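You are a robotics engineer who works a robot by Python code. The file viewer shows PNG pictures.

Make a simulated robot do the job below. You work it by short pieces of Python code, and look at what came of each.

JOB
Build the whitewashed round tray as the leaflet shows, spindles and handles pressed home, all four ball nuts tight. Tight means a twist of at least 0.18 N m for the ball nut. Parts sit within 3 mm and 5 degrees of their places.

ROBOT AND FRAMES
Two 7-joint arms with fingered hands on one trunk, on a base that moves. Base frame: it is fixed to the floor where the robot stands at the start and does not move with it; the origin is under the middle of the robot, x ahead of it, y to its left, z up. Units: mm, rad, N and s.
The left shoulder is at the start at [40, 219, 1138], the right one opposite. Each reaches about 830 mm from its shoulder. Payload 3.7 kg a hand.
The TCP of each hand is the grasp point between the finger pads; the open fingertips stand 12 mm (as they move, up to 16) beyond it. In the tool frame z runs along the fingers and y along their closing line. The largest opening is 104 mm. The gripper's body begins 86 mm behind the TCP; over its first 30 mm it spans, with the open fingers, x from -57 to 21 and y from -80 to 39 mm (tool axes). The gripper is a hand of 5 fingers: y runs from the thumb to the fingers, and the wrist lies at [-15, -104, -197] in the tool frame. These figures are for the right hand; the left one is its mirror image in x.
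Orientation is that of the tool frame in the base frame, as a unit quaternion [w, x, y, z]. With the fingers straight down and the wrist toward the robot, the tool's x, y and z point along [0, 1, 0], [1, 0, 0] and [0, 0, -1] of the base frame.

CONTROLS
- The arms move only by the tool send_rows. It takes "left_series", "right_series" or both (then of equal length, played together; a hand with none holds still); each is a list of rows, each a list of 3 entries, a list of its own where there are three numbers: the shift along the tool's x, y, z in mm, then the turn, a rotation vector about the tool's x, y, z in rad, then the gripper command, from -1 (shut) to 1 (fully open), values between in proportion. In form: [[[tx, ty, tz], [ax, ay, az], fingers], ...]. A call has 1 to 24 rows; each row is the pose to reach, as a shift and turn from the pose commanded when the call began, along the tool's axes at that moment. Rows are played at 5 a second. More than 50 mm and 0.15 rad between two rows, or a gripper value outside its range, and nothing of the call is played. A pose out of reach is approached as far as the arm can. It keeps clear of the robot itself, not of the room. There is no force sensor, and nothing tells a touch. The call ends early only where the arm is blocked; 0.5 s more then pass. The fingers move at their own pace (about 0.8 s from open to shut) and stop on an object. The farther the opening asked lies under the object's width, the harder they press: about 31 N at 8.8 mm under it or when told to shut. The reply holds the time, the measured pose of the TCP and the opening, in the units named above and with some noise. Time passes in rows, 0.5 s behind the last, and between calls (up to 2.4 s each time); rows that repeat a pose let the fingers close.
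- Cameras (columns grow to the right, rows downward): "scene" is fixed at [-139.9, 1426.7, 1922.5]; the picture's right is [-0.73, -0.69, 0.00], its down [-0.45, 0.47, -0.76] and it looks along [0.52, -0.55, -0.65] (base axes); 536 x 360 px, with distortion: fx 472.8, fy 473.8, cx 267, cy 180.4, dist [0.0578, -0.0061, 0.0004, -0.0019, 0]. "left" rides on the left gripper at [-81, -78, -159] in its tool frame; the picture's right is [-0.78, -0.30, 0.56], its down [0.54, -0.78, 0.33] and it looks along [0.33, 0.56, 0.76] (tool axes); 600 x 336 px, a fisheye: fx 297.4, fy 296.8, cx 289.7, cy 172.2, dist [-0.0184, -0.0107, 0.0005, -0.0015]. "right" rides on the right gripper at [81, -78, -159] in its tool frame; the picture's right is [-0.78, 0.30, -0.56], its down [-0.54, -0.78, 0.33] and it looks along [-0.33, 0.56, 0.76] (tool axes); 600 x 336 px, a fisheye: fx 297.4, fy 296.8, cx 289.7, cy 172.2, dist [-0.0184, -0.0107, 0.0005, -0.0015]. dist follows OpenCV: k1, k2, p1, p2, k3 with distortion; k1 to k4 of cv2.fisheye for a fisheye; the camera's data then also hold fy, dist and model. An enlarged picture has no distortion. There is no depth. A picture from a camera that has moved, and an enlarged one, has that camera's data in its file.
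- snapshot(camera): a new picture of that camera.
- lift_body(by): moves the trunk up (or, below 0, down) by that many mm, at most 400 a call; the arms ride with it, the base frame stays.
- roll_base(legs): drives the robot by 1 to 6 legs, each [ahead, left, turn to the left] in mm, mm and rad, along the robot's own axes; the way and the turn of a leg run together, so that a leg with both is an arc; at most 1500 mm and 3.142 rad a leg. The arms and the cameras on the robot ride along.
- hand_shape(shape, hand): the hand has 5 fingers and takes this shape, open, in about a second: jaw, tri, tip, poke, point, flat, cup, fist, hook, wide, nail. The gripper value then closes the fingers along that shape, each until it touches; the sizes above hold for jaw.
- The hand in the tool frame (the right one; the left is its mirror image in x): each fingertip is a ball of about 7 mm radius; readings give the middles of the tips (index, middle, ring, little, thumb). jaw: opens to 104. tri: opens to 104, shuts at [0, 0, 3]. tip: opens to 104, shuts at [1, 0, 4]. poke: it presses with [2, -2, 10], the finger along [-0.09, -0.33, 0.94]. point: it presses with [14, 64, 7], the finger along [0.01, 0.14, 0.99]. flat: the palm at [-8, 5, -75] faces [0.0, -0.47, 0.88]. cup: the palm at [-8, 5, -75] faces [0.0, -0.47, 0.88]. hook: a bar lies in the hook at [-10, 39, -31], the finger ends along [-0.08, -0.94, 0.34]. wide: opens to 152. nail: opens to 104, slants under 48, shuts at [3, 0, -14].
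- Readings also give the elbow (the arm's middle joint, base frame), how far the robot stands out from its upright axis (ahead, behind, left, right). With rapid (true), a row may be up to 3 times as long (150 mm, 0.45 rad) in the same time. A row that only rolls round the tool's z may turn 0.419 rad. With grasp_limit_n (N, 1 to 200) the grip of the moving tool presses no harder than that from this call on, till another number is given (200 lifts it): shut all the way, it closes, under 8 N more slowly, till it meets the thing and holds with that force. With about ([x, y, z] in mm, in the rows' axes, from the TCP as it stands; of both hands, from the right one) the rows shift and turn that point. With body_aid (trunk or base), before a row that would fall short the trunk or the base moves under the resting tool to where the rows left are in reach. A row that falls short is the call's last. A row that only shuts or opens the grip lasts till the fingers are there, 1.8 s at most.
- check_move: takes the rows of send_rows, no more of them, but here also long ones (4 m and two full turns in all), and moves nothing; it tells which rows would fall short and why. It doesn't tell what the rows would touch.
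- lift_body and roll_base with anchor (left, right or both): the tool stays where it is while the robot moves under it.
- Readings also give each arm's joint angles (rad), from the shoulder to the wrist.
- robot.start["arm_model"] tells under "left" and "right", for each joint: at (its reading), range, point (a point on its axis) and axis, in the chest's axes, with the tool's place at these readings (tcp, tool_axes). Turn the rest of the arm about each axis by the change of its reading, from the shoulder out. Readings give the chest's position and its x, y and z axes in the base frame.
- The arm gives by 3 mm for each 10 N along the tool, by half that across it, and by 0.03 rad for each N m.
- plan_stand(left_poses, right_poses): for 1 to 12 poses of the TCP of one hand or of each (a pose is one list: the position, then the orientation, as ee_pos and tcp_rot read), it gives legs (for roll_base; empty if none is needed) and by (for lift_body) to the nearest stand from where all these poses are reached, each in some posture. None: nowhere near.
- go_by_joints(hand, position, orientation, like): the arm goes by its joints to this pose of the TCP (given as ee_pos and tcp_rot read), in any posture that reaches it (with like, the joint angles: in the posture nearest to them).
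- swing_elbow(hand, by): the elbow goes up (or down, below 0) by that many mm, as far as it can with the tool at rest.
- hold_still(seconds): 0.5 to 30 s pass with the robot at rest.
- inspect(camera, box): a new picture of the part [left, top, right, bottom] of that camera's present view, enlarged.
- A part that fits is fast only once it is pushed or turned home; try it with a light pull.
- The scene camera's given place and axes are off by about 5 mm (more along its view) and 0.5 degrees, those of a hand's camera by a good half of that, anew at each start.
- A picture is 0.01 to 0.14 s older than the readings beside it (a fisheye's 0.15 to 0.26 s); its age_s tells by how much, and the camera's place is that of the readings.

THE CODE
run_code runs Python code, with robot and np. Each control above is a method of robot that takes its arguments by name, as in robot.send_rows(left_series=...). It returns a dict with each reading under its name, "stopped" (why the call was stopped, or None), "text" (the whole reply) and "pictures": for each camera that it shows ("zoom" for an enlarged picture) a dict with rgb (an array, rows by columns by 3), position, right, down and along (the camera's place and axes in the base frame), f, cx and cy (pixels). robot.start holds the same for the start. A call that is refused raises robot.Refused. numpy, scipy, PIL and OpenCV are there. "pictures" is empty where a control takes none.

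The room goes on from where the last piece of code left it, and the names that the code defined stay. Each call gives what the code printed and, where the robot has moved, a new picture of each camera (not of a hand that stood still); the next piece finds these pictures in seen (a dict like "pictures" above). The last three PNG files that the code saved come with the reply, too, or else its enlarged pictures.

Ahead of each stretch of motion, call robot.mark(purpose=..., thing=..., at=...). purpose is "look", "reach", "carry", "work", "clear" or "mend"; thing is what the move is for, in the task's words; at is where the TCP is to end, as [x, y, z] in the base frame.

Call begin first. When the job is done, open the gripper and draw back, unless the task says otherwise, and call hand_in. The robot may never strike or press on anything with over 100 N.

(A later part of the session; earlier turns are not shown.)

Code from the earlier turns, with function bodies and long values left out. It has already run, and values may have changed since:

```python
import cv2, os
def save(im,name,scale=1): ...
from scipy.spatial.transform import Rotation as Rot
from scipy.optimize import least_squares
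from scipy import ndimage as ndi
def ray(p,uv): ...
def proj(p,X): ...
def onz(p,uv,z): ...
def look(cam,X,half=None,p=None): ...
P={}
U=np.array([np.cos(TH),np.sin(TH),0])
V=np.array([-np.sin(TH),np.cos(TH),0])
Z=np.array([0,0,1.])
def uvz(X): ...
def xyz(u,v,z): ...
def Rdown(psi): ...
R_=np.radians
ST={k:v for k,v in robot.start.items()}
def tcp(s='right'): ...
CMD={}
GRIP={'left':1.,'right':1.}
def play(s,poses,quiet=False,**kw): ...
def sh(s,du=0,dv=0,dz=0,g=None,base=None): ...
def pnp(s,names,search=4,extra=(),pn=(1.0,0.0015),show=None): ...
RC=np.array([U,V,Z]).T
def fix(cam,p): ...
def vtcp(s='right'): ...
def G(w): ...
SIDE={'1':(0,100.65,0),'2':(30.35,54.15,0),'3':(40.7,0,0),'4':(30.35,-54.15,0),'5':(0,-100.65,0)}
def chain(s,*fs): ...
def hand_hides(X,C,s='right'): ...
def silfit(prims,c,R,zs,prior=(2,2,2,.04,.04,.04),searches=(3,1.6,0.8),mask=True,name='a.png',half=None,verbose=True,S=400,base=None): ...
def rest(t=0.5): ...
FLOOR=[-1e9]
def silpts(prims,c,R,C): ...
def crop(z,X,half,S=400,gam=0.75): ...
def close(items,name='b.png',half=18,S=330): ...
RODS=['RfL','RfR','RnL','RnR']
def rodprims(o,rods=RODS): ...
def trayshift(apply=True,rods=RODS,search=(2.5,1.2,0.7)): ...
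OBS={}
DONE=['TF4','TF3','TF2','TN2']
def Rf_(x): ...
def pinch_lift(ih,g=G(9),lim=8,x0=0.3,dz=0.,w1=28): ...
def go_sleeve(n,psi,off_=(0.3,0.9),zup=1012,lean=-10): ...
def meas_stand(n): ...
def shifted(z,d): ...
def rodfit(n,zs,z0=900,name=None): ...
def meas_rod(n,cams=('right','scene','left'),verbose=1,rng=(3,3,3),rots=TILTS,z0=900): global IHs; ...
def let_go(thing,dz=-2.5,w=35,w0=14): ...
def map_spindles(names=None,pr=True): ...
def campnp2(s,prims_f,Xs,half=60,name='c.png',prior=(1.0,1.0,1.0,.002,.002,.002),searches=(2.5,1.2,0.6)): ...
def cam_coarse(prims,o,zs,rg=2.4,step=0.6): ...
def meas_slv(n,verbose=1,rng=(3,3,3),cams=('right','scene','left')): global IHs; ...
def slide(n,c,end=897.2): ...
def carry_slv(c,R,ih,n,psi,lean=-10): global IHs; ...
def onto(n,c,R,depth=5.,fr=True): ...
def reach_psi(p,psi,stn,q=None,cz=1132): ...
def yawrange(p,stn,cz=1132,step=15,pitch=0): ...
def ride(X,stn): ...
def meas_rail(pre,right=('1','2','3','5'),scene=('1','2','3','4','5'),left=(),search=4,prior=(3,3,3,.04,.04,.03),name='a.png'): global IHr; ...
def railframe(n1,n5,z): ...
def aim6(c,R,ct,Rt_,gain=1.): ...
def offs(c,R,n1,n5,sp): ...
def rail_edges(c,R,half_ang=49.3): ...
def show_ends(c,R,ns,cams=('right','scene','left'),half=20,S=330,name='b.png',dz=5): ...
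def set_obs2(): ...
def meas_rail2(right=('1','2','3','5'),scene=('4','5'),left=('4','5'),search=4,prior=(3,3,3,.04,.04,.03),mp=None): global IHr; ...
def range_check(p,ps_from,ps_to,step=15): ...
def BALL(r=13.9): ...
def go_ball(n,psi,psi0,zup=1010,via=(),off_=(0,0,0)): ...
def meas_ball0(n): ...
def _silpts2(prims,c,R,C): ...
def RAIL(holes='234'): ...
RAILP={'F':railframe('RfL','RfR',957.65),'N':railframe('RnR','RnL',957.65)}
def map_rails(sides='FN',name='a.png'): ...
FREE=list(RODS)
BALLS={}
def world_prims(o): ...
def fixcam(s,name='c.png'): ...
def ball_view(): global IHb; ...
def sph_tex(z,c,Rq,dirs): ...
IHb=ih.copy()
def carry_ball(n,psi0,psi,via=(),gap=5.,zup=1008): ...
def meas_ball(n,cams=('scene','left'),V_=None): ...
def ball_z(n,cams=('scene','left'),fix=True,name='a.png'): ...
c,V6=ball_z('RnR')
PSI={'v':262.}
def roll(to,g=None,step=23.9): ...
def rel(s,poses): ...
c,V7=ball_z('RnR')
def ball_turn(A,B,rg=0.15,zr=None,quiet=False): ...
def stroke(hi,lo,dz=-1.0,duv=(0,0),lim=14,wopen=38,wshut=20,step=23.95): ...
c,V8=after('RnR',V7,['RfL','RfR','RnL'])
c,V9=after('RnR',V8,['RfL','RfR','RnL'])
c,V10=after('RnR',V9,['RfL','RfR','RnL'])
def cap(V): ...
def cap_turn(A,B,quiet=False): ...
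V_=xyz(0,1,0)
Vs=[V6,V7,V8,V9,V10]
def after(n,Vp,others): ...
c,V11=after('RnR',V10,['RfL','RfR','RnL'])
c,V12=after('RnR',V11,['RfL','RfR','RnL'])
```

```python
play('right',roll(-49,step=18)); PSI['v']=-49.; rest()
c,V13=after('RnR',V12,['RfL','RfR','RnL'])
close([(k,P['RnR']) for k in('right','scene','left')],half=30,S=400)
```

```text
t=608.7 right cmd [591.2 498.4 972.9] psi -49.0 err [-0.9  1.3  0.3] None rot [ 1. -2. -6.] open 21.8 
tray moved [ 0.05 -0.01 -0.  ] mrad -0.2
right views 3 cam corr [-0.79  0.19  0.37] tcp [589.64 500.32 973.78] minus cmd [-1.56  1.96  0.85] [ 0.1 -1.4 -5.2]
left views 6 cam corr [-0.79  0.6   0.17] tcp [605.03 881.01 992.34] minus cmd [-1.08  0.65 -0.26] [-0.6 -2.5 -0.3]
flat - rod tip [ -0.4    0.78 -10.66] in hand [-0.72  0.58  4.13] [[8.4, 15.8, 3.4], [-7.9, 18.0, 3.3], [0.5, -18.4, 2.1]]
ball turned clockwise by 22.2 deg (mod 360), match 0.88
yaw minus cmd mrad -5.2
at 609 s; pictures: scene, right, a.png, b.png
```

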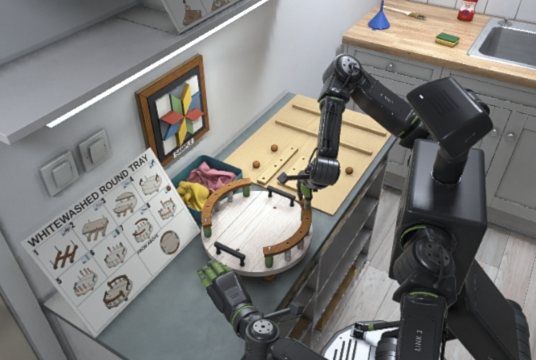

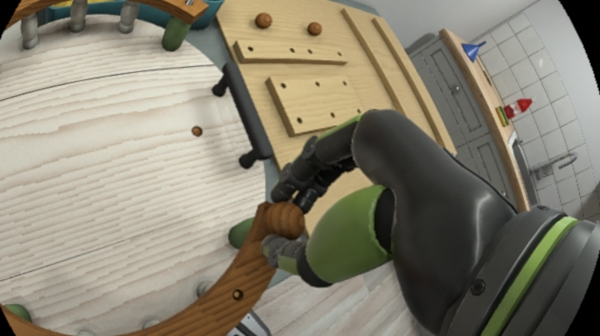

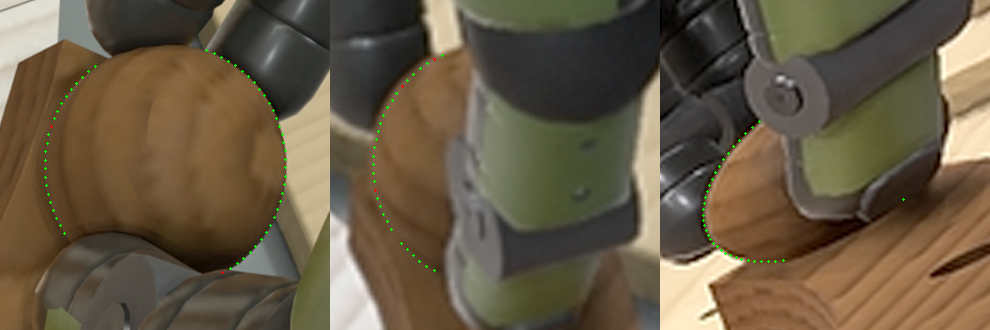

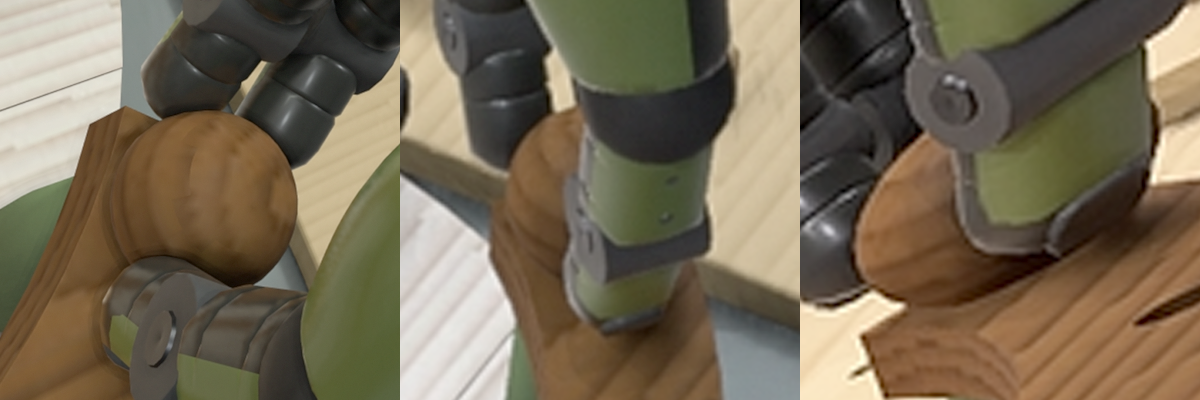

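```python
def far_views():
    """enlarged pictures of the hand camera away from the hand, for measuring its small motions"""
    return [fix('right',robot.inspect(camera='right',box=b)['pictures']['zoom']) for b in([20,20,160,160],[140,10,280,150],[20,170,160,310],[440,20,560,140],[290,0,400,100])]
def cam_motion(A,B):
    """small motion of the hand between two sets of far_views; depth from the tray's or the board's plane, else far"""
    rows=[];rhs=[]; p,Rt=vtcp()
    for za,zb in zip(A,B):
        a,b=[cv2.cvtColor(np.ascontiguousarray(z['rgb']),cv2.COLOR_RGB2GRAY) for z in(za,zb)]
        pts=cv2.goodFeaturesToTrack(a,150,0.02,14)
        if pts is None: continue
        q,ok,err=cv2.calcOpticalFlowPyrLK(a,b,pts,None,winSize=(31,31),maxLevel=3); q2,ok2,_=cv2.calcOpticalFlowPyrLK(b,a,q,None,winSize=(31,31),maxLevel=3)
        for u0,u1,k,u2 in zip(pts[:,0],q[:,0],ok[:,0],q2[:,0]):
            if not k or np.linalg.norm(u2-u0)>0.3: continue
            o,d=ray(za,u0); X=o+d*2500
            if d[2]<-0.05:
                Xt=onz(za,u0,905); w=uvz(Xt)
                if np.hypot(w[0]-695,w[1]-599)<175: X=Xt
                else:
                    Xt=onz(za,u0,855); w=uvz(Xt); X=Xt if 530<w[0]<1048 else onz(za,u0,0) if w[0]<=530 else o+d*(1048-o@U)/(d@U)
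                    if np.linalg.norm(X-o)>2500: X=o+d*2500
            if hand_hides(X[None],o)[0]: continue
            J=[]
            for e in np.eye(6):
                dX=-(RC@e[:3]*1.0+np.cross(RC@e[3:]*1e-3,X-p))*0.1; J.append((proj(za,X+dX)-proj(za,X))/0.1)
            rows.append(np.array(J).T); rhs.append(u1-u0)
    J=np.vstack(rows); y=np.concatenate(rhs); f=least_squares(lambda x:J@x-y,np.zeros(6),loss='cauchy',f_scale=0.4); sd=np.sqrt(np.diag(np.linalg.inv(J.T@J)))*max(0.3,np.median(np.abs(f.fun))*1.5)
    print('hand moved mm',f.x[:3].round(2),'mrad',f.x[3:].round(2),'sd',sd.round(2),'n',len(y)//2,'-> twist about %.2f N m'%(-f.x[5]/30)); return f.x
FA=far_views(); r0=tcp()
play('right',[sh('right',g=G(38))]); rest()
FB=far_views(); r1=tcp(); cam_motion(FA,FB)
print('readings',uvz(r1[0]-r0[0]).round(2),(uvz(Rot.from_matrix(r1[1]@r0[1].T).as_rotvec())*1000).round(1))
save(np.hstack([cv2.resize(z['rgb'],(240,240)) for z in FB]),'a.png')
```

```text
t=611.3 right cmd [591.2 498.4 972.9] psi -49.0 err [-1.3 -1.3 -1. ] None rot [-2.  1.  1.] open 37.3 
hand moved mm [-0.03 -0.8  -0.98] mrad [-0.57  1.56  4.99] sd [0.01 0.01 0.02 0.03 0.07 0.02] n 351 -> twist about -0.17 N m
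readings [-0.2  -2.41 -1.6 ] [-1.   3.9  7.1]
at 612 s; pictures: scene, right, a.png
```

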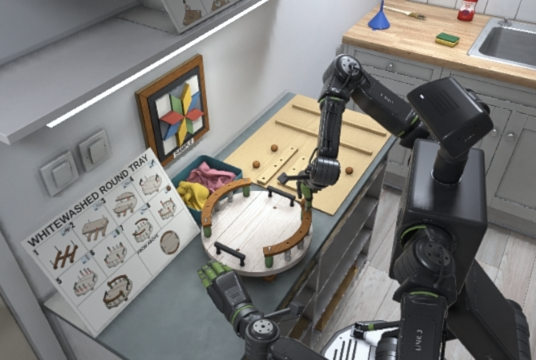

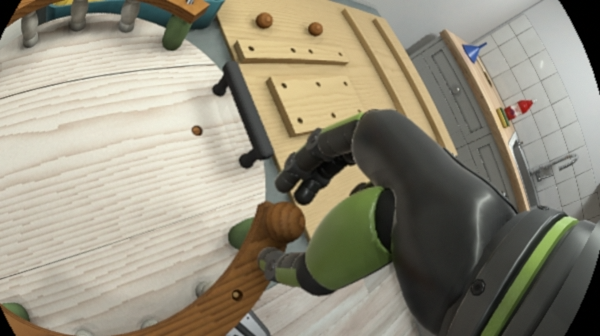

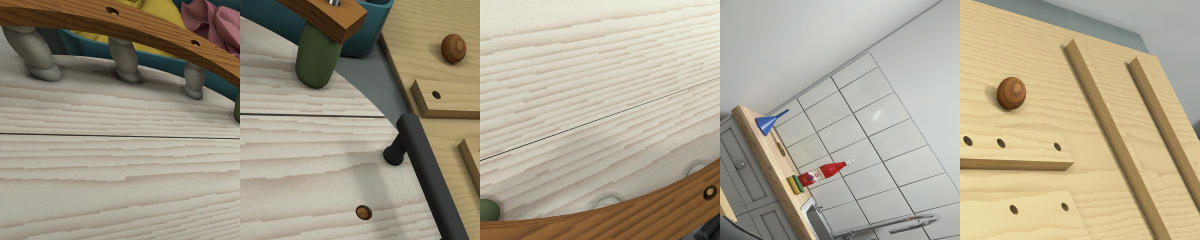

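```python
Va=ball_view()
po=chain('right',[sh('right',0,-0.3,0.3)],lambda s:roll(46))
PSI['v']=46.
po+=chain('right',po,lambda s:[sh(s,g=G(15))],lambda s:roll(-14,step=12))[len(po):]
play('right',po,grasp_limit_n=35); PSI['v']=-14.; rest()
c,V14=after('RnR',Va,['RfL','RfR','RnL'])
FA=far_views()
close([(k,P['RnR']) for k in('right','scene','left')],half=30,S=400)
```

```text
t=615.7 right cmd [591.2 498.1 973.2] psi -14.0 err [-1.  -0.6 -1. ] None rot [ 5. -4.  2.] open 19.5 
tray moved [ 0.07 -0.03 -0.  ] mrad -0.2
right views 5 cam corr [-0.63  0.21  1.78] tcp [588.73 498.61 974.72] minus cmd [-2.47  0.55  1.49] [ 5.4 -0.1  6.9]
left views 6 cam corr [-1.15  0.16  0.01] tcp [604.48 880.76 992.7 ] minus cmd [-1.64  0.39  0.1 ] [-0.  -2.9 -0.3]
flat - rod tip [ -0.07   0.1  -11.25] in hand [ 1.37 -0.15  3.62] [[9.2, 16.0, 5.1], [-10.2, 15.6, 2.6], [-3.0, -17.9, 1.6]]
ball turned clockwise by 44.1 deg (mod 360), match 0.93
yaw minus cmd mrad 6.9
at 616 s; pictures: scene, right, a.png, b.png
```

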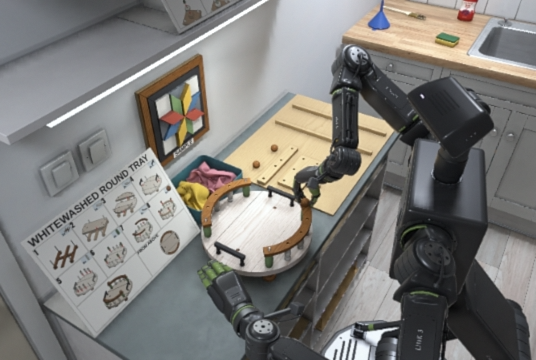

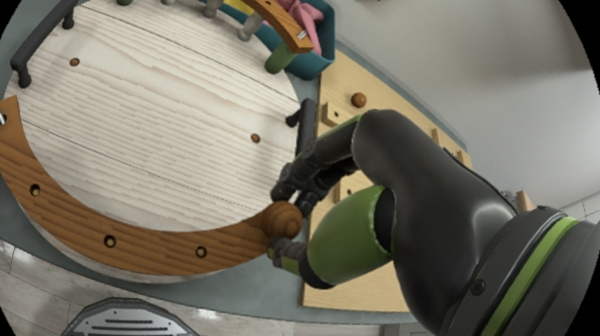

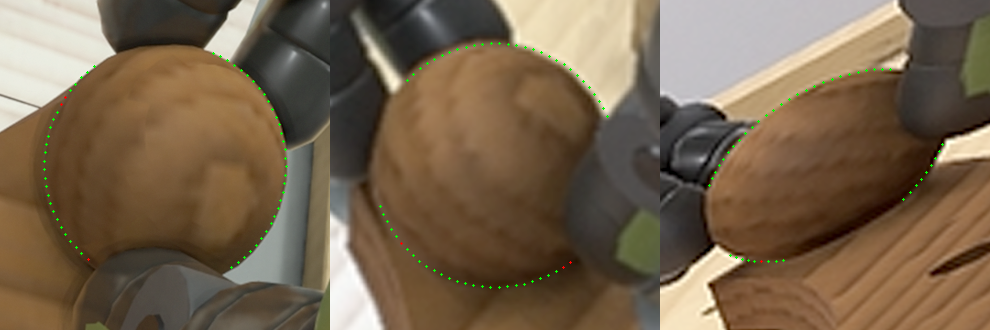

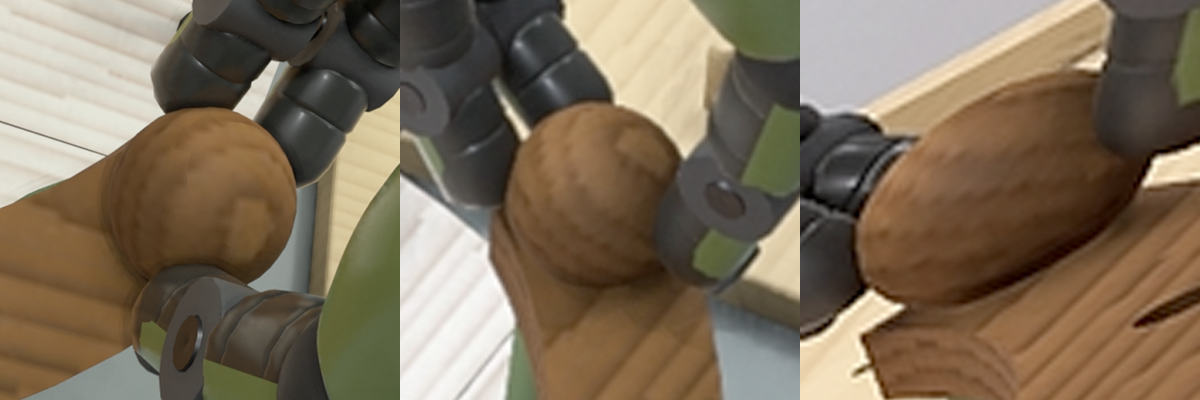

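```python
def release_twist(w=38):
    FA=far_views(); r0=tcp(); Vc=ball_view()
    play('right',[sh('right',g=G(w))],quiet=True); rest()
    FB=far_views(); r1=tcp(); x=cam_motion(FA,FB); Vd=ball_view(); cap_turn(Vc,Vd)
    print('readings',uvz(r1[0]-r0[0]).round(2),(uvz(Rot.from_matrix(r1[1]@r0[1].T).as_rotvec())*1000).round(1),'ball in open hand',IHb.round(2)); save(crop(Vd[1],Vd[0],30,300),'a.png'); return x,Vd
x,V15=release_twist()
```

```text
hand moved mm [ 0.5  -0.12 -0.88] mrad [-0.54  1.67 -2.48] sd [0.01 0.01 0.02 0.05 0.04 0.04] n 274 -> twist about 0.08 N m
ball turned clockwise by -0.0 deg (mod 360), match 0.97
readings [ 0.2   0.47 -0.2 ] [ 3.4  2.1 -2.8] ball in open hand [ 1.43 -0.62  2.72]
at 618 s; pictures: scene, right, a.png
```

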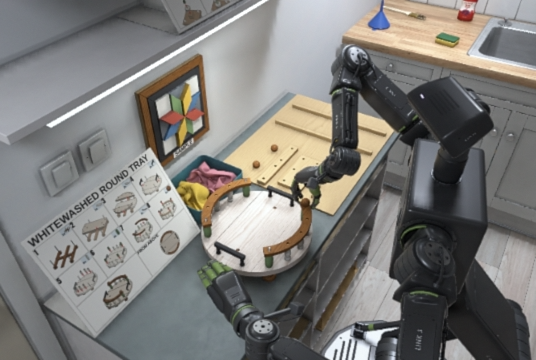

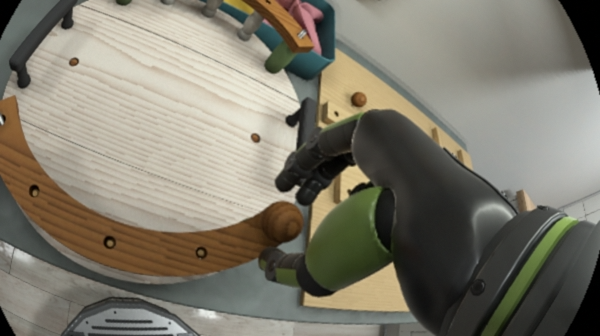

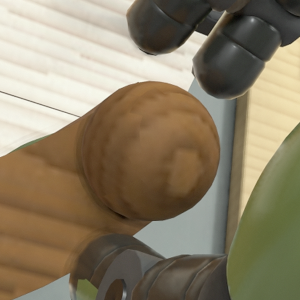

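```python
def firm(hi,lo,pre=(0,0,0),step=12,lim=35):
    po=[] if not any(pre) else [sh('right',*pre)]
    po=chain('right',*([po] if po else []),lambda s:roll(hi)); PSI['v']=hi
    po+=chain('right',po,lambda s:[sh(s,g=G(15))],lambda s:roll(lo,step=step))[len(po):]
    play('right',po,grasp_limit_n=lim); PSI['v']=lo; rest()
firm(57,-3,pre=(0,0.3,0))
c,V16=after('RnR',V15,['RfL','RfR','RnL'])
x,V17=release_twist()
```

```text
t=621.2 right cmd [591.2 498.4 973.2] psi -3.0 err [-2.8 -4.4 -0.7] None rot [-1. -6. -3.] open 19.9 
tray moved [-0.5   1.78 -0.  ] mrad -9.8
right views 5 cam corr [ 0.26 -0.12  1.53] tcp [587.94 494.44 974.64] minus cmd [-3.26 -3.92  1.4 ] [-3.3 -5.2 -2.7]
left views 6 cam corr [-2.22 -4.22 -0.54] tcp [601.79 877.34 993.48] minus cmd [-4.33 -3.02  0.89] [ 0.9 -3.5  9.1]
flat - rod tip [ -2.6    0.35 -10.1 ] in hand [ 4.16 -1.27  4.29] [[8.6, 17.1, 4.4], [-9.0, 10.6, 1.2], [-3.6, -15.5, 2.6]]
ball turned clockwise by 42.6 deg (mod 360), match 0.50
yaw minus cmd mrad -2.7
hand moved mm [ 1.73  2.72 -0.21] mrad [3.16 2.52 2.87] sd [0.02 0.02 0.02 0.07 0.05 0.06] n 226 -> twist about -0.10 N m
ball turned clockwise by -0.8 deg (mod 360), match 0.95
readings [0.45 3.58 1.2 ] [4.4 0.8 2.8] ball in open hand [ 4.02 -2.13  3.83]
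at 624 s; pictures: scene, right, a.png
```

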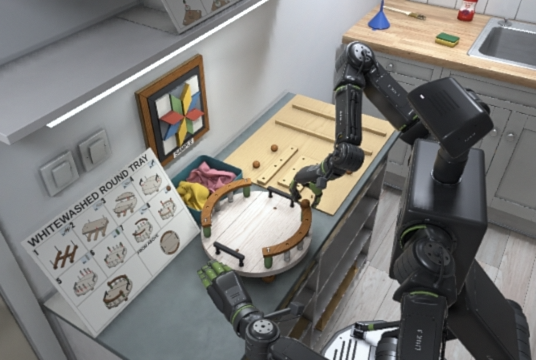

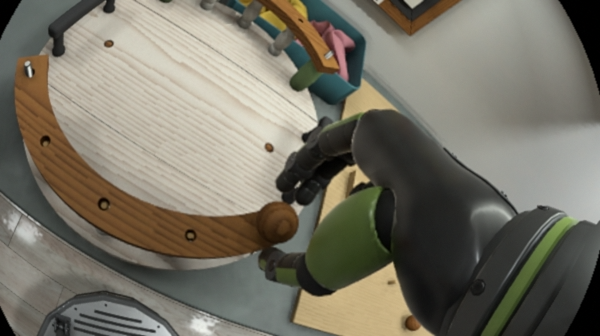

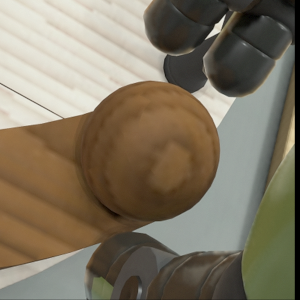

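```python
def retray(rods=None,sides='FN'):
    """level shift and turn of the whole tray from the scene camera; the map follows"""
    rods=rods or FREE; o=np.mean([P[n] for n in RODS],0); keep=list(FREE); FLOOR[0]=-1e9
    pr=world_prims(o); zs=[look('scene',X) for X in[P[n]-10*Z for n in RODS]+[c+R@np.array(SIDE['3'],float) for c,R in RAILP.values()]]
    c,R=o.copy(),RC
    c,R=silfit(pr,c,R,zs,prior=(4,4,0.02,1e-4,1e-4,.03),searches=(4,2.5,1.2,0.7),name=None,verbose=0); d=R@RC.T
    print('tray moved',uvz(c-o).round(2),'mrad %.1f'%(1000*Rot.from_matrix(d).as_rotvec()[2]))
    mv=lambda X:np.r_[(c+d@(X-o))[:2],X[2]]
    for n in RODS+DONE+['p'+h for h in DONE]: P[n]=mv(P[n])
    for s in RAILP: RAILP[s]=(mv(RAILP[s][0]),d@RAILP[s][1])
    for n in BALLS: BALLS[n]=mv(BALLS[n])
FREE.remove('RnR')
retray(); retray(); trayshift(apply=False,rods=FREE)
print({n:uvz(P[n]).round(1) for n in RODS})
map_rails(name='b.png')
fixcam('right'); Vn=ball_view(); cap_turn(V15,Vn); cap_turn(V14,Vn); print(IHb.round(2),uvz(Vn[0]-P['RnR']).round(2))
save(np.hstack([crop(v[1],v[0],18,300) for v in(V12,V13,V15,Vn)]),'a.png')
```

```text
tray moved [-0.08  1.53 -0.  ] mrad -14.4
tray moved [ 0.06 -0.05 -0.  ] mrad -1.9
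tray moved [-0.45  0.41 -0.  ] mrad 3.7
{'RfL': array([801.1, 698.5, 968. ]), 'RfR': array([796.6, 497.2, 967.9]), 'RnL': array([592.7, 703.2, 968. ]), 'RnR': array([588.3, 501.8, 968. ])}
fit [798.71 598.51 957.65] tilt(u,v) mrad [12. -2.] x-axis deg -0.81 sd [0.06 0.12 0.02] [0. 0. 1.]
   scene {'h': (74, -0.14), 'in': (89, -0.05), 'out': (87, 0.05)}
   scene {'h': (87, -0.13), 'in': (95, -0.05), 'out': (113, 0.05)}
fit [590.04 602.09 957.65] tilt(u,v) mrad [12. -2.] x-axis deg 178.51 sd [0.06 0.12 0.02] [0. 0. 1.]
   scene {'h': (62, -0.06), 'in': (76, 0.11), 'out': (77, -0.09)}
   scene {'h': (88, -0.08), 'in': (87, 0.06), 'out': (105, -0.04)}
right views 5 cam corr [-0.49  0.72 -0.17] tcp [589.45 498.43 973.8 ] minus cmd [-1.74  0.07  0.56] [-0.  -9.3 -1.4]
ball turned clockwise by 13.7 deg (mod 360), match 0.96
ball turned clockwise by 13.7 deg (mod 360), match 0.96
[ 3.89 -2.05  4.05] [-0.63  0.59  1.73]
at 624 s; pictures: b.png, c.png, a.png
```

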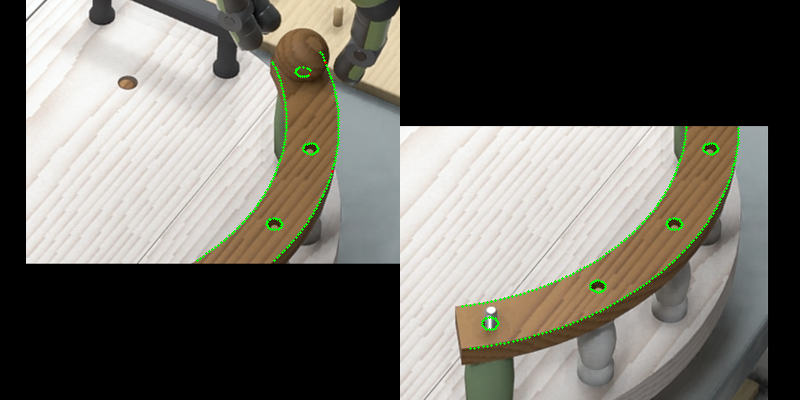

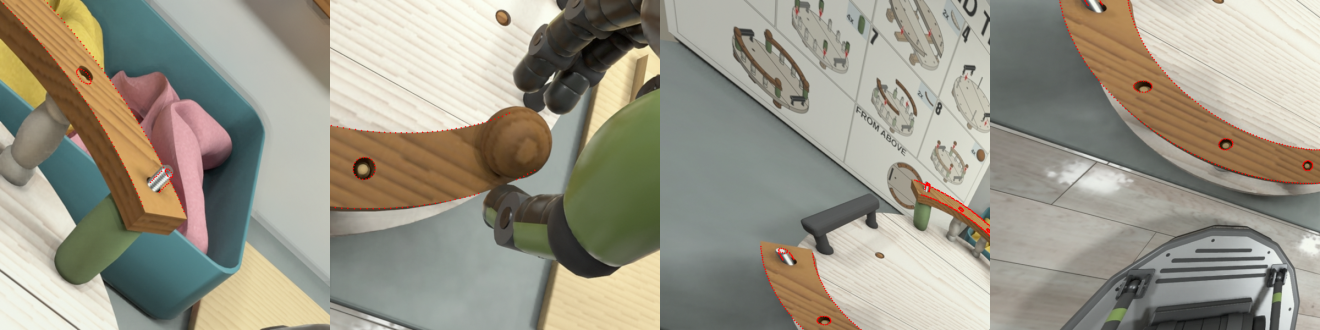

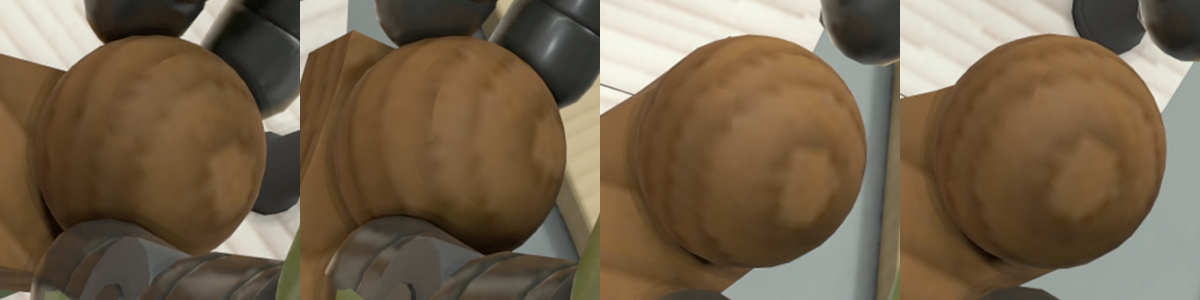

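```python
def silfit(prims,c,R,zs,prior=(2,2,2,.04,.04,.04),searches=(3,1.6,0.8),mask=True,name='a.png',half=None,verbose=True,S=400,base=None):
    c=np.array(c,float); c0,R0=(c.copy(),R.copy()) if base is None else base; prior=np.array(prior,float)
    Gs=[np.log(ndi.gaussian_filter(z['rgb'].astype(float),(0.8,0.8,0))+12) for z in zs]; x=np.r_[RC.T@(c-c0),RC.T@Rot.from_matrix(R@R0.T).as_rotvec()]
    for sr in searches:
        ob=[]
        for vi,(z,g) in enumerate(zip(zs,Gs)):
            m,n,tag=silpts(prims,c,R,z['position'])
            if len(m)==0: continue
            X=m@R.T+c; N=n@R.T; t=np.arange(-sr,sr+.01,0.05); uv=proj(z,X[:,None,:]+t[None,:,None]*N[:,None,:]); H,W=g.shape[:2]
            ok=(uv[...,0].min(1)>1)&(uv[...,0].max(1)<W-2)&(uv[...,1].min(1)>1)&(uv[...,1].max(1)<H-2)&((X-z['position'])@z['along']>10)
            if mask: ok&=~hand_hides(X,z['position'])
            idx=np.nonzero(ok)[0]
            if len(idx)==0: continue
            uv=uv[idx]; d=np.sqrt(sum(ndi.gaussian_filter1d(ndi.map_coordinates(g[...,k],[uv[...,1],uv[...,0]],order=3,mode='nearest'),2,axis=1,order=1)**2 for k in range(3)))/0.05
            j=(d*np.exp(-t**2/2/(sr*0.9)**2)).argmax(1); st_=d[np.arange(len(idx)),j]
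            for k in np.nonzero((j>1)&(j<len(t)-2)&(st_>0.08))[0]: i=idx[k]; ob.append((vi,m[i],N[i],X[i]+t[j[k]]*N[i],tag[i],st_[k]))
        if len(ob)<8: print('too few edges'); return c,R
        M=np.array([o[1] for o in ob]); N=np.array([o[2] for o in ob]); E=np.array([o[3] for o in ob]); vi=np.array([o[0] for o in ob])
        sg=np.array([(0.35 if zs[o[0]]['cam']=='scene' else 0.25)*(1 if o[5]>0.25 else 1.8) for o in ob])
        for it in range(14):
            Rn=Rot.from_rotvec(RC@x[3:]).as_matrix()@R0; Mw=M@Rn.T; e=((E-(Mw+c0+RC@x[:3]))*N).sum(1); r=e/sg
            w=1/(1+(r/1.2)**2) if sr<2 else 1/np.sqrt(1+(r/1.2)**2)
            J=np.c_[N@RC,np.cross(Mw,N)@RC]/sg[:,None]; Hs=J.T@(J*w[:,None])+np.diag((2.5/prior)**2); x=x+np.linalg.solve(Hs,J.T@(w*r)-(2.5/prior)**2*x)
        R=Rot.from_rotvec(RC@x[3:]).as_matrix()@R0; c=c0+RC@x[:3]
    e=((E-(M@R.T+c))*N).sum(1); sd=np.sqrt(np.diag(np.linalg.inv(Hs)))*2.5
    if verbose:
        print('fit',uvz(c).round(2),'tilt(u,v) mrad',(uvz(R[:,2])[:2]*1000).round(0),'x-axis deg %.2f'%np.degrees(np.arctan2(R[:,0]@V,R[:,0]@U)),'sd',sd[:3].round(2),(sd[3:]*1000).round(0))
        if verbose>1:
          for k,z in enumerate(zs):
            tg=np.array([o[4] for o in ob]); print('  ',z['cam'],{str(t):(int(((vi==k)&(tg==t)).sum()),float(np.median(e[(vi==k)&(tg==t)]).round(2))) for t in dict.fromkeys(tg[vi==k])})
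    if name:
        ims=[]
        for k,z in enumerate(zs):
            allp=proj(z,silpts(prims,c,R,z['position'])[0]@R.T+c); lo,hi=allp.min(0),allp.max(0); cen=(lo+hi)/2; kk=S/((hi-lo).max()*1.35)
            A=np.array([[kk,0,S/2-cen[0]*kk],[0,kk,S/2-cen[1]*kk]]); im=cv2.warpAffine(np.ascontiguousarray(z['rgb']),A,(S,S),flags=cv2.INTER_CUBIC); im=(255*(im/255.)**0.75).astype(np.uint8)
            for i in np.nonzero(vi==k)[0]:
                uv=(proj(z,M[i]@R.T+c)-cen)*kk+S/2; cv2.circle(im,(int(round(uv[0])),int(round(uv[1]))),1,(0,255,0) if abs(e[i])<0.4 else (255,0,0),-1)
            ims.append(im)
        save(np.hstack(ims),name)
    return c,R
def level(R): f=np.arctan2(R[1,0],R[0,0]); return Rot.from_rotvec([0,0,f]).as_matrix()
for s in RAILP: RAILP[s]=(RAILP[s][0],level(RAILP[s][1]))
trayshift(rods=FREE); trayshift(rods=FREE); map_rails(name='b.png')
for n in FREE:
    o=P[n].copy(); z=look('scene',o-4*Z); c_,_=silfit(rodprims(o,[n]),o,RC,[z],prior=(1,1,0.01,1e-4,1e-4,1e-4),searches=(1.5,0.8),name=None,verbose=0); print(n,uvz(P[n]).round(2),uvz(c_-o).round(2))
fixcam('left',None); fixcam('right'); c,_=ball_z('RnR',fix=False); BALLS['RnR']=c; print(uvz(c).round(2))
```

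```text
tray moved [-0.45  0.4  -0.  ] mrad 3.7
tray moved [ 0.03 -0.    0.  ] mrad 0.5
fit [798.43 598.83 957.65] tilt(u,v) mrad [0. 0.] x-axis deg -0.82 sd [0.06 0.11 0.02] [0. 0. 1.]
   scene {'h': (73, -0.17), 'in': (89, -0.0), 'out': (87, -0.0)}
   scene {'h': (87, -0.15), 'in': (95, 0.01), 'out': (113, 0.01)}
fit [590.21 601.8  957.65] tilt(u,v) mrad [ 0. -0.] x-axis deg 178.53 sd [0.05 0.11 0.02] [0. 0. 1.]
   scene {'h': (63, -0.06), 'in': (75, 0.11), 'out': (76, -0.09)}
   scene {'h': (88, -0.06), 'in': (86, 0.11), 'out': (105, -0.09)}
RfL [800.22 699.4  968.01] [ 0.05 -0.08  0.  ]
RfR [796.61 498.03 967.95] [-0.1   0.02 -0.  ]
RnL [591.89 703.13 968.03] [ 0.02 -0.01  0.  ]
left views 6 cam corr [-0.55 -0.39  0.07] tcp [605.55 880.66 992.77] minus cmd [-0.57  0.3   0.17] [ 0.2 -1.5 -0.8]
right views 5 cam corr [ 0.79 -0.11 -0.05] tcp [590.01 498.13 973.29] minus cmd [-1.19 -0.23  0.05] [ 2.7 -4.1 -0. ]
flat - rod tip [ -0.12   0.39 -10.99] in hand [ 3.95 -2.1   3.93] [[8.7, 26.0, 4.7], [-8.3, 26.1, 3.7], [-0.2, -26.9, 3.0]]
[588.16 502.18 969.31]
at 624 s; pictures: b.png, c.png, a.png
```

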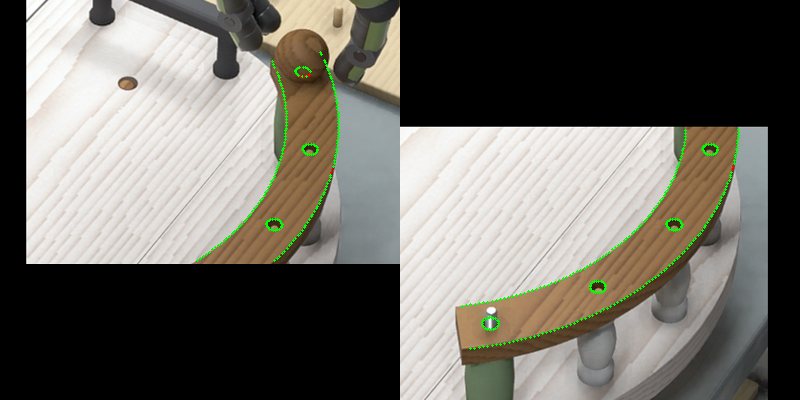

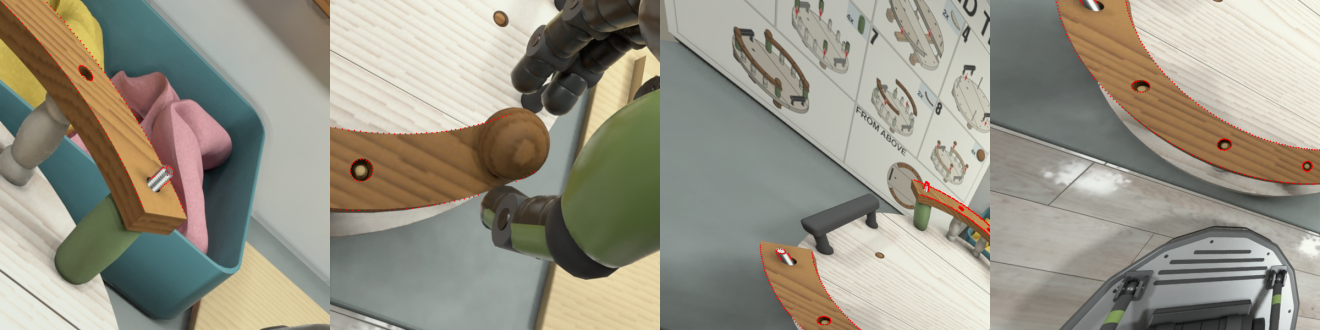

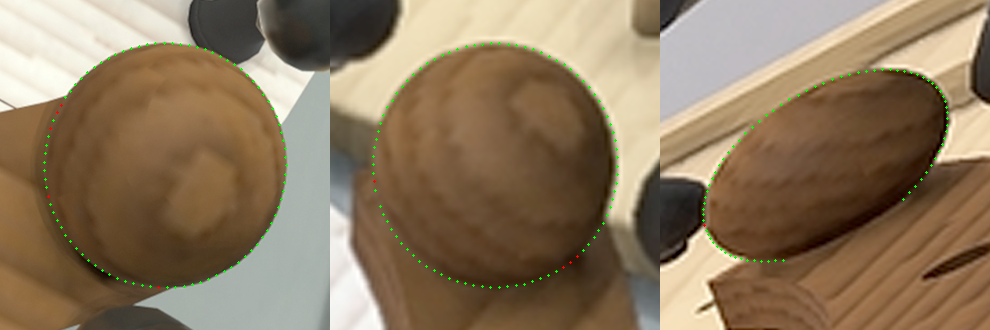

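```python
def set_obs3():
    set_obs2()
    for n,X in BALLS.items(): OBS['ball'+n]=(X,X+0.1*Z,14)
set_obs3()
robot.mark(purpose='clear',thing='ball nut',at=[float(x) for x in CMD['right'][0]+35*Z])
go_ball('B3',60,-3,zup=1012,off_=(1.0,0.6,0.3))
PSI['v']=60.
pnp('right',['B3'][:0])
c,ih=meas_ball0('B3')
def range_check(p,ps_from,ps_to,step=15):
    s=np.sign(ps_to-ps_from); pss=np.arange(ps_from,ps_to+s*0.1,s*step); p0,R0=CMD['right']
    po=[(np.r_[p0[:2],1010],R0,0.),(np.r_[p[:2],1010],Rdown(R_((PSI['v']+ps_from)/2)),0.)]+[(p,Rdown(R_(x)),0.) for x in pss]
    t=robot.check_move(right_series=rel('right',po[:24]))['text'].split('\n')[0]; print({i+3:int(x) for i,x in enumerate(pss[:22])},'\n  ',t[:200])
range_check(np.r_[P['RfR'][:2],976],120,180,10)
range_check(np.r_[P['RfR'][:2],976],145,-140,19)
```

```text
closest: [((3, 14), ('thumb', 'counter')), ((4, 14), ('index', 'counter')), ((17, 0), ('thumb', 'ballRnR')), ((30, 0), ('thumb', 'RnR'))]
17 rows: every row is in reach
t=627.3 right cmd [881.  312.2 865.2] psi 60.0 err [-1.5  0.6 -1. ] None rot [ 1.  4. -4.] open 42.0 
right pnp n=0 maxres 0.0 tcp [879.8 312.4 863.9] minus cmd [-1.2  0.2 -1.3] [ 1.2  3.3 -3.7]
fit [879.43 311.94 861.49] tilt(u,v) mrad [ 0. -0.] x-axis deg 0.00 sd [0.14 0.11 0.1 ] [0. 0. 0.]
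   right {'b': (90, -0.08)}
in hand [ 0.05 -0.6   2.37] tips [[9.1, 28.2, 3.9], [-7.7, 27.4, 4.3], [0.0, -28.8, 2.6]]
{3: 120, 4: 130, 5: 140, 6: 150, 7: 160, 8: 170, 9: 180} 
   right hand would fall short: row 7, 8, 9 (row 7: joint 6 at its end (1 is at the shoulder); short by 0.0 mm and 0.052 rad; no clear posture reaches the last pose from here; it does with the base 100.0
{3: 145, 4: 126, 5: 107, 6: 88, 7: 69, 8: 50, 9: 31, 10: 12, 11: -7, 12: -26, 13: -45, 14: -64, 15: -83, 16: -102, 17: -121, 18: -140} 
   right hand would fall short: row 17, 18 (row 17: joint 3, 6 at its end (1 is at the shoulder); short by 2.0 mm and 0.052 rad; no clear posture reaches the last pose from here; it does with the base 10
at 628 s; pictures: scene, right, a.png
```

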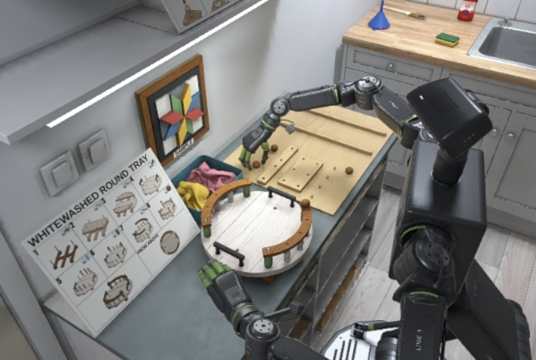

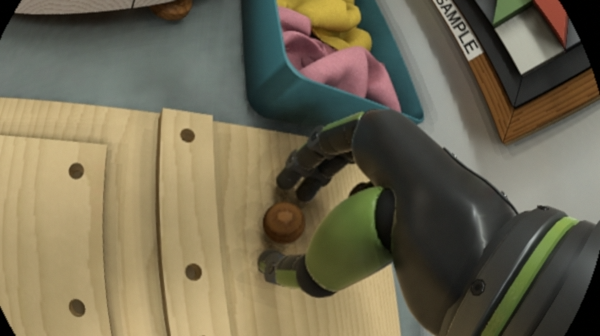

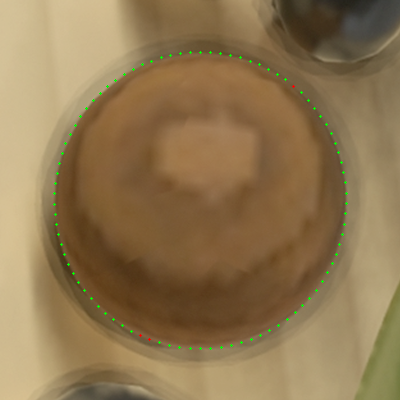

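```python
def take_ball(ih,n):
    global IHb
    IHb=ih.copy(); V0=ball_view()
    p,Rc=CMD['right']; p1=p+Rc@np.array([IHb[0]-0.4,(IHb[1]-0.0)*0.6,0])+np.clip(3.3-IHb[2],-1,1)*Z
    play('right',[(p1,Rc,G(35)),(p1,Rc,G(21)),(p1,Rc,G(21))],grasp_limit_n=8); assert 19<ST['right_opening']<28
    robot.mark(purpose='carry',thing='ball nut',at=[float(x) for x in P[n]+6*Z])
    play('right',[sh('right',dz=d) for d in(4,12,26)]); rest()
    IHb=np.array([0.5,0.5,3.4]); V2=ball_view(); print('lifted',IHb.round(2),np.array(ST['right_fingertips'])[[0,1,4]].tolist()); x=ball_turn(V0,V2)
    save(np.hstack([crop(v[1],v[0],24,330) for v in(V0,V2)]),'d.png'); return V0,V2,x
V0,V2,x=take_ball(ih,'RfR')
assert np.linalg.norm(x[:2])<0.09
carry_ball('RfR',60,144,gap=4.); PSI['v']=144.
c,V3=meas_ball('RfR',V_=V2)
```

```text
t=629.9 right cmd [881.7 311.8 865.2] psi 60.0 err [-1.9 -0.6 -1.9] None rot [ 3.  1. -4.] open 23.9 
t=631.6 right cmd [881.7 311.8 891.2] psi 60.0 err [-0.4 -0.4 -0.6] None rot [ 1.  4. -4.] open 23.9 
lifted [0.55 0.43 2.24] [[8.0, 16.6, 4.3], [-7.8, 16.7, 3.1], [0.2, -19.1, 1.5]]
ball in hand: tilt mrad [-23. -27.] turn about tool z deg 0.1 match 0.88
closest: [((0, 13), ('ball', 'RfR')), ((12, 13), ('ball', 'railF3')), ((14, 13), ('index', 'RfR'))]
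15 rows: every row is in reach
t=636.2 right cmd [797.3 498.2 986.5] psi 144.0 err [ 0.2 -0.5  0.4] None rot [-1. -3. -0.] open 23.9 
right views 6 cam corr [ 0.65  0.71 -0.07] tcp [797.04 498.22 986.77] minus cmd [-0.24  0.    0.28] [-2.1 -1.4 -1.4]
left views 6 cam corr [-0.36 -0.36  0.45] tcp [605.64 880.77 992.83] minus cmd [-0.47  0.41  0.23] [ 0.7 -1.8 -0.3]
in hand [0.28 0.56 2.51] hand cam: flat - rod tip [-0.18  0.29  4.01]
ball in hand: tilt mrad [-11.   5.] turn about tool z deg 0.7 match 0.90
fit [796.56 497.77 985.  ] tilt(u,v) mrad [-0. -0.] x-axis deg 0.00 sd [0.14 0.24 0.33] [0. 0. 0.]
   right {'b': (65, -0.0)}
   scene {'b': (22, 0.05)}
   left {'b': (5, 0.05)}
all views: flat - rod tip [-0.05 -0.26  4.75]
at 637 s; pictures: scene, right, c.png, a.png, b.png
```

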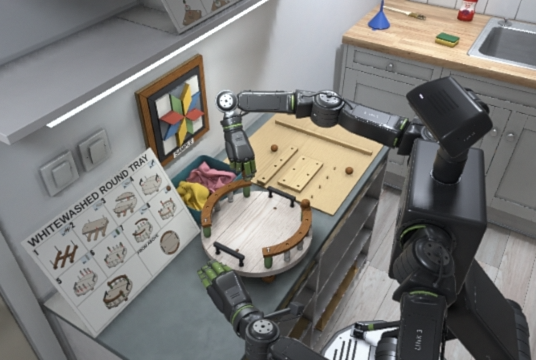

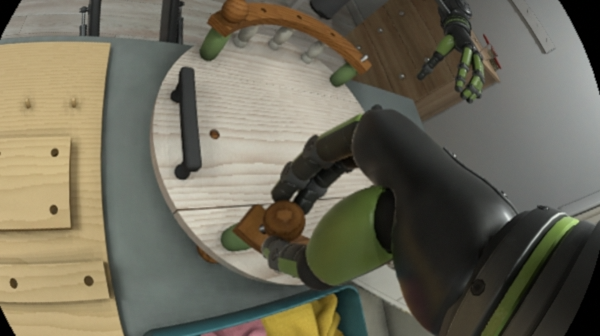

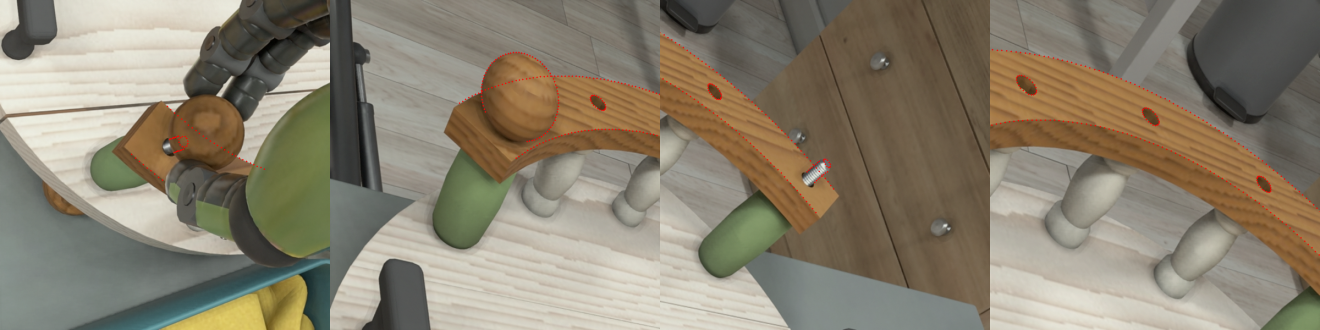

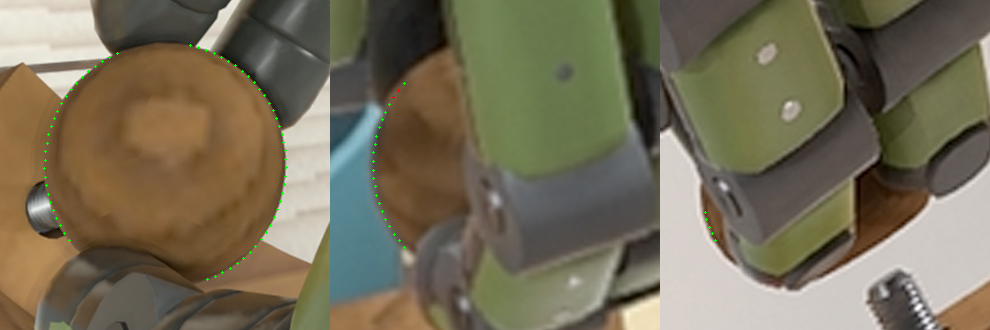

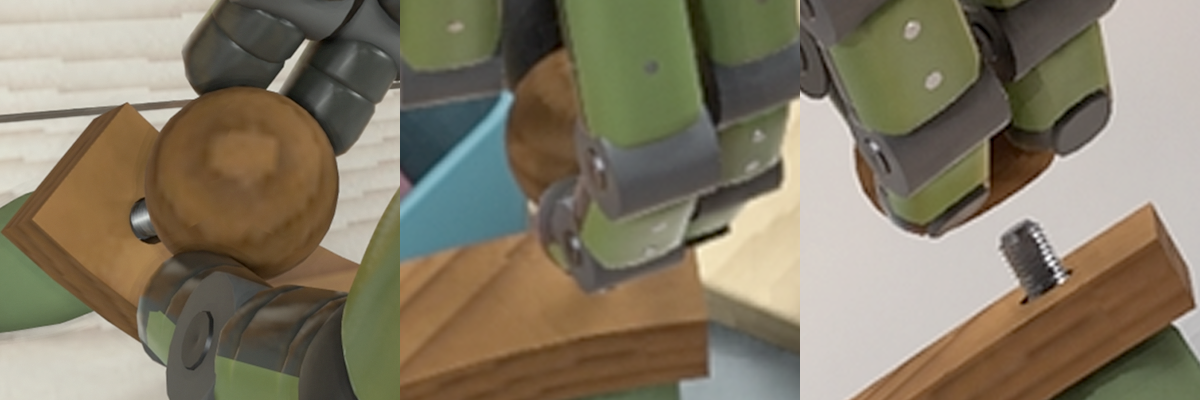

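```python
def put_ball(n,c,cams=('scene','left')):
    d=P[n]+12.3*Z-c; p0,R0=CMD['right']; g=GRIP['right']; lat=np.r_[d[:2]*0.9,0]; ih0=IHb.copy()
    play('right',[(p0+lat+k*Z,R0,g) for k in(-1.5,d[2]+0.3,d[2]-1.5,d[2]-3.2)]); rest()
    c,Va=ball_z(n,cams); dz=c[2]-12.3-P[n][2]
    assert dz<-1.8 and abs(IHb[2]-ih0[2])<1.6
    D=dz+6.6+1.3; lat=np.r_[(P[n]-c)[:2]*0.5,0]; p0=CMD['right'][0]
    play('right',[(p0+lat-D*f*Z,R0,g) for f in(0.45,0.8,1.0)]); rest()
    c,Vb=ball_z(n,cams); return c,Vb
cm=(c+V3[0])/2
c,V4=put_ball('RfR',cm); ball_turn(V3,V4,0.1)
```

```text
t=637.8 right cmd [797.4 498.2 978.9] psi 144.0 err [-0.5 -0.5  0.5] None rot [-1. -3. -0.] open 23.9 
right views 6 cam corr [ 0.    0.5  -0.03] tcp [797.23 497.72 979.61] minus cmd [-0.14 -0.49  0.7 ] [-3.7 -2.3 -0.3]
left views 6 cam corr [-0.33 -0.23  0.52] tcp [605.59 880.88 992.82] minus cmd [-0.53  0.52  0.22] [ 0.3 -1.4 -0.3]
flat - rod tip [-0.13 -0.45 -2.91] in hand [-0.4   1.43  3.85] [[8.0, 16.6, 4.3], [-9.3, 16.9, 2.7], [0.4, -18.4, 2.2]]
t=639.4 right cmd [797.4 498.4 973.9] psi 144.0 err [-1.2 -1.3 -0. ] None rot [-1. -3. -0.] open 23.1 
right views 6 cam corr [0.38 0.4  0.43] tcp [796.95 497.87 974.11] minus cmd [-0.49 -0.57  0.19] [-3.3 -2.2 -0.6]
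left views 6 cam corr [-0.35 -0.34  0.43] tcp [605.57 880.76 992.82] minus cmd [-0.55  0.4   0.23] [ 0.7 -1.6  0.1]
flat - rod tip [ 0.02  0.35 -6.85] in hand [-1.46  1.69  2.64] [[9.3, 15.3, 4.4], [-9.0, 17.4, 4.0], [0.4, -18.9, 3.3]]
ball in hand: tilt mrad [17. 13.] turn about tool z deg 1.4 match 0.94
at 640 s; pictures: scene, right, a.png
```

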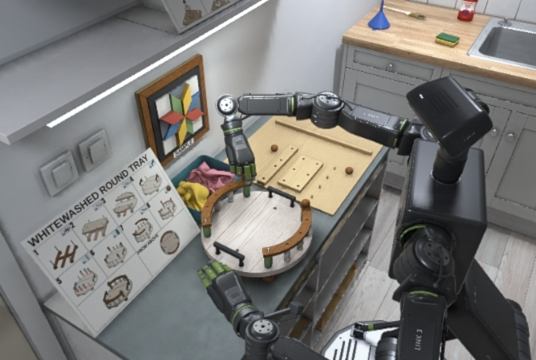

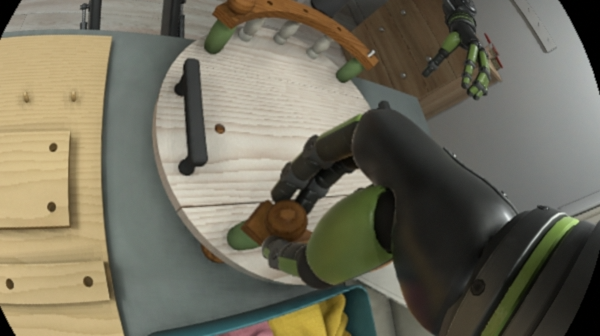

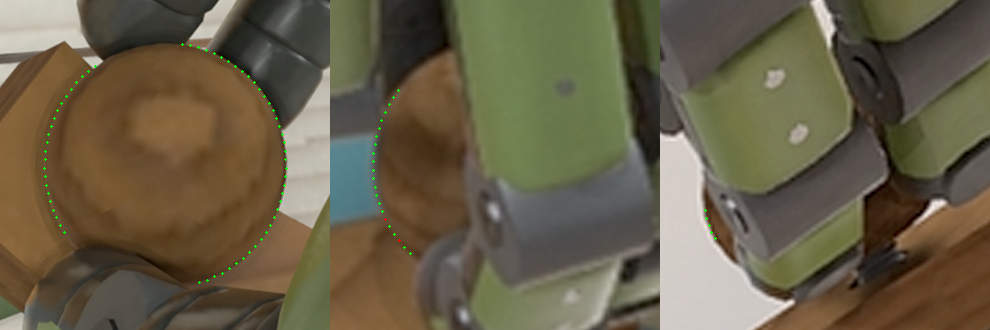

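```python
import inspect
print(PSI, CMD['right'], GRIP, FREE, BALLS)
s=robot.snapshot(camera='right')
from PIL import Image
Image.fromarray(s['pictures']['right']['rgb']).save('/tmp/a.png')
```

```text
{'v': 144.0} (array([677.26, 652.43, 973.92]), array([[-0.41, -0.91, -0.  ],
       [-0.91,  0.41, -0.  ],
       [ 0.  ,  0.  , -1.  ]])) {'left': np.float64(1.0), 'right': np.float64(-0.5961538461538461)} ['RfL', 'RfR', 'RnL'] {'RnR': array([471.72, 612.86, 969.31])}
at 640 s; pictures: a.png
```

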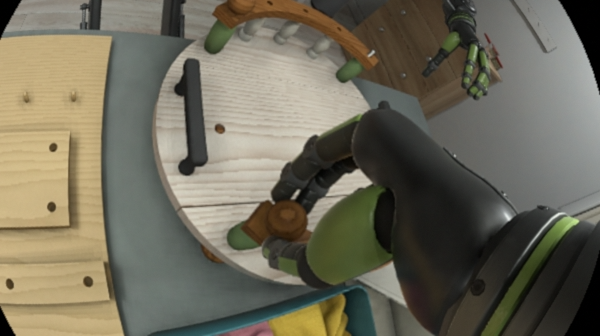

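```python
c,V4=ball_z('RfR')
p,Rt=vtcp(); print('vtcp',uvz(p).round(2),'tcp',uvz(tcp()[0]).round(2),'cmd',uvz(CMD['right'][0]).round(2),'ball',uvz(c).round(2),'handcam ball',uvz(V4[0]).round(2),'rod',uvz(P['RfR']).round(2))
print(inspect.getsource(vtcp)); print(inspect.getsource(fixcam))
```

```text
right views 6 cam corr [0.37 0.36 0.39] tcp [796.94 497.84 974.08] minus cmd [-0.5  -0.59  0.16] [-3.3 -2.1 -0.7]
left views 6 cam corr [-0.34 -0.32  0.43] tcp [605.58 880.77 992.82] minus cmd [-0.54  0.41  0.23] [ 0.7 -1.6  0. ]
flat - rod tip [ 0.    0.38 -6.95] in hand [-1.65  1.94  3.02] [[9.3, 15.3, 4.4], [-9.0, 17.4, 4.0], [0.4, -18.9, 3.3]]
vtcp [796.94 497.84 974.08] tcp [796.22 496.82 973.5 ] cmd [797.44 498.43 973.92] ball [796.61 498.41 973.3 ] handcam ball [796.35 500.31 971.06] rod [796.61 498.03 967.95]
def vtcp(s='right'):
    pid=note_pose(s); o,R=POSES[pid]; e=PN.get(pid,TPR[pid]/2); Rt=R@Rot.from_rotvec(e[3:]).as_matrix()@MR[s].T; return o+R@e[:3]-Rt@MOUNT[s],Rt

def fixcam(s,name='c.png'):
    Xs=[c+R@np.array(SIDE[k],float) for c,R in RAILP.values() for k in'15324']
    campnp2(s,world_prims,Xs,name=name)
at 640 s; pictures: a.png
```

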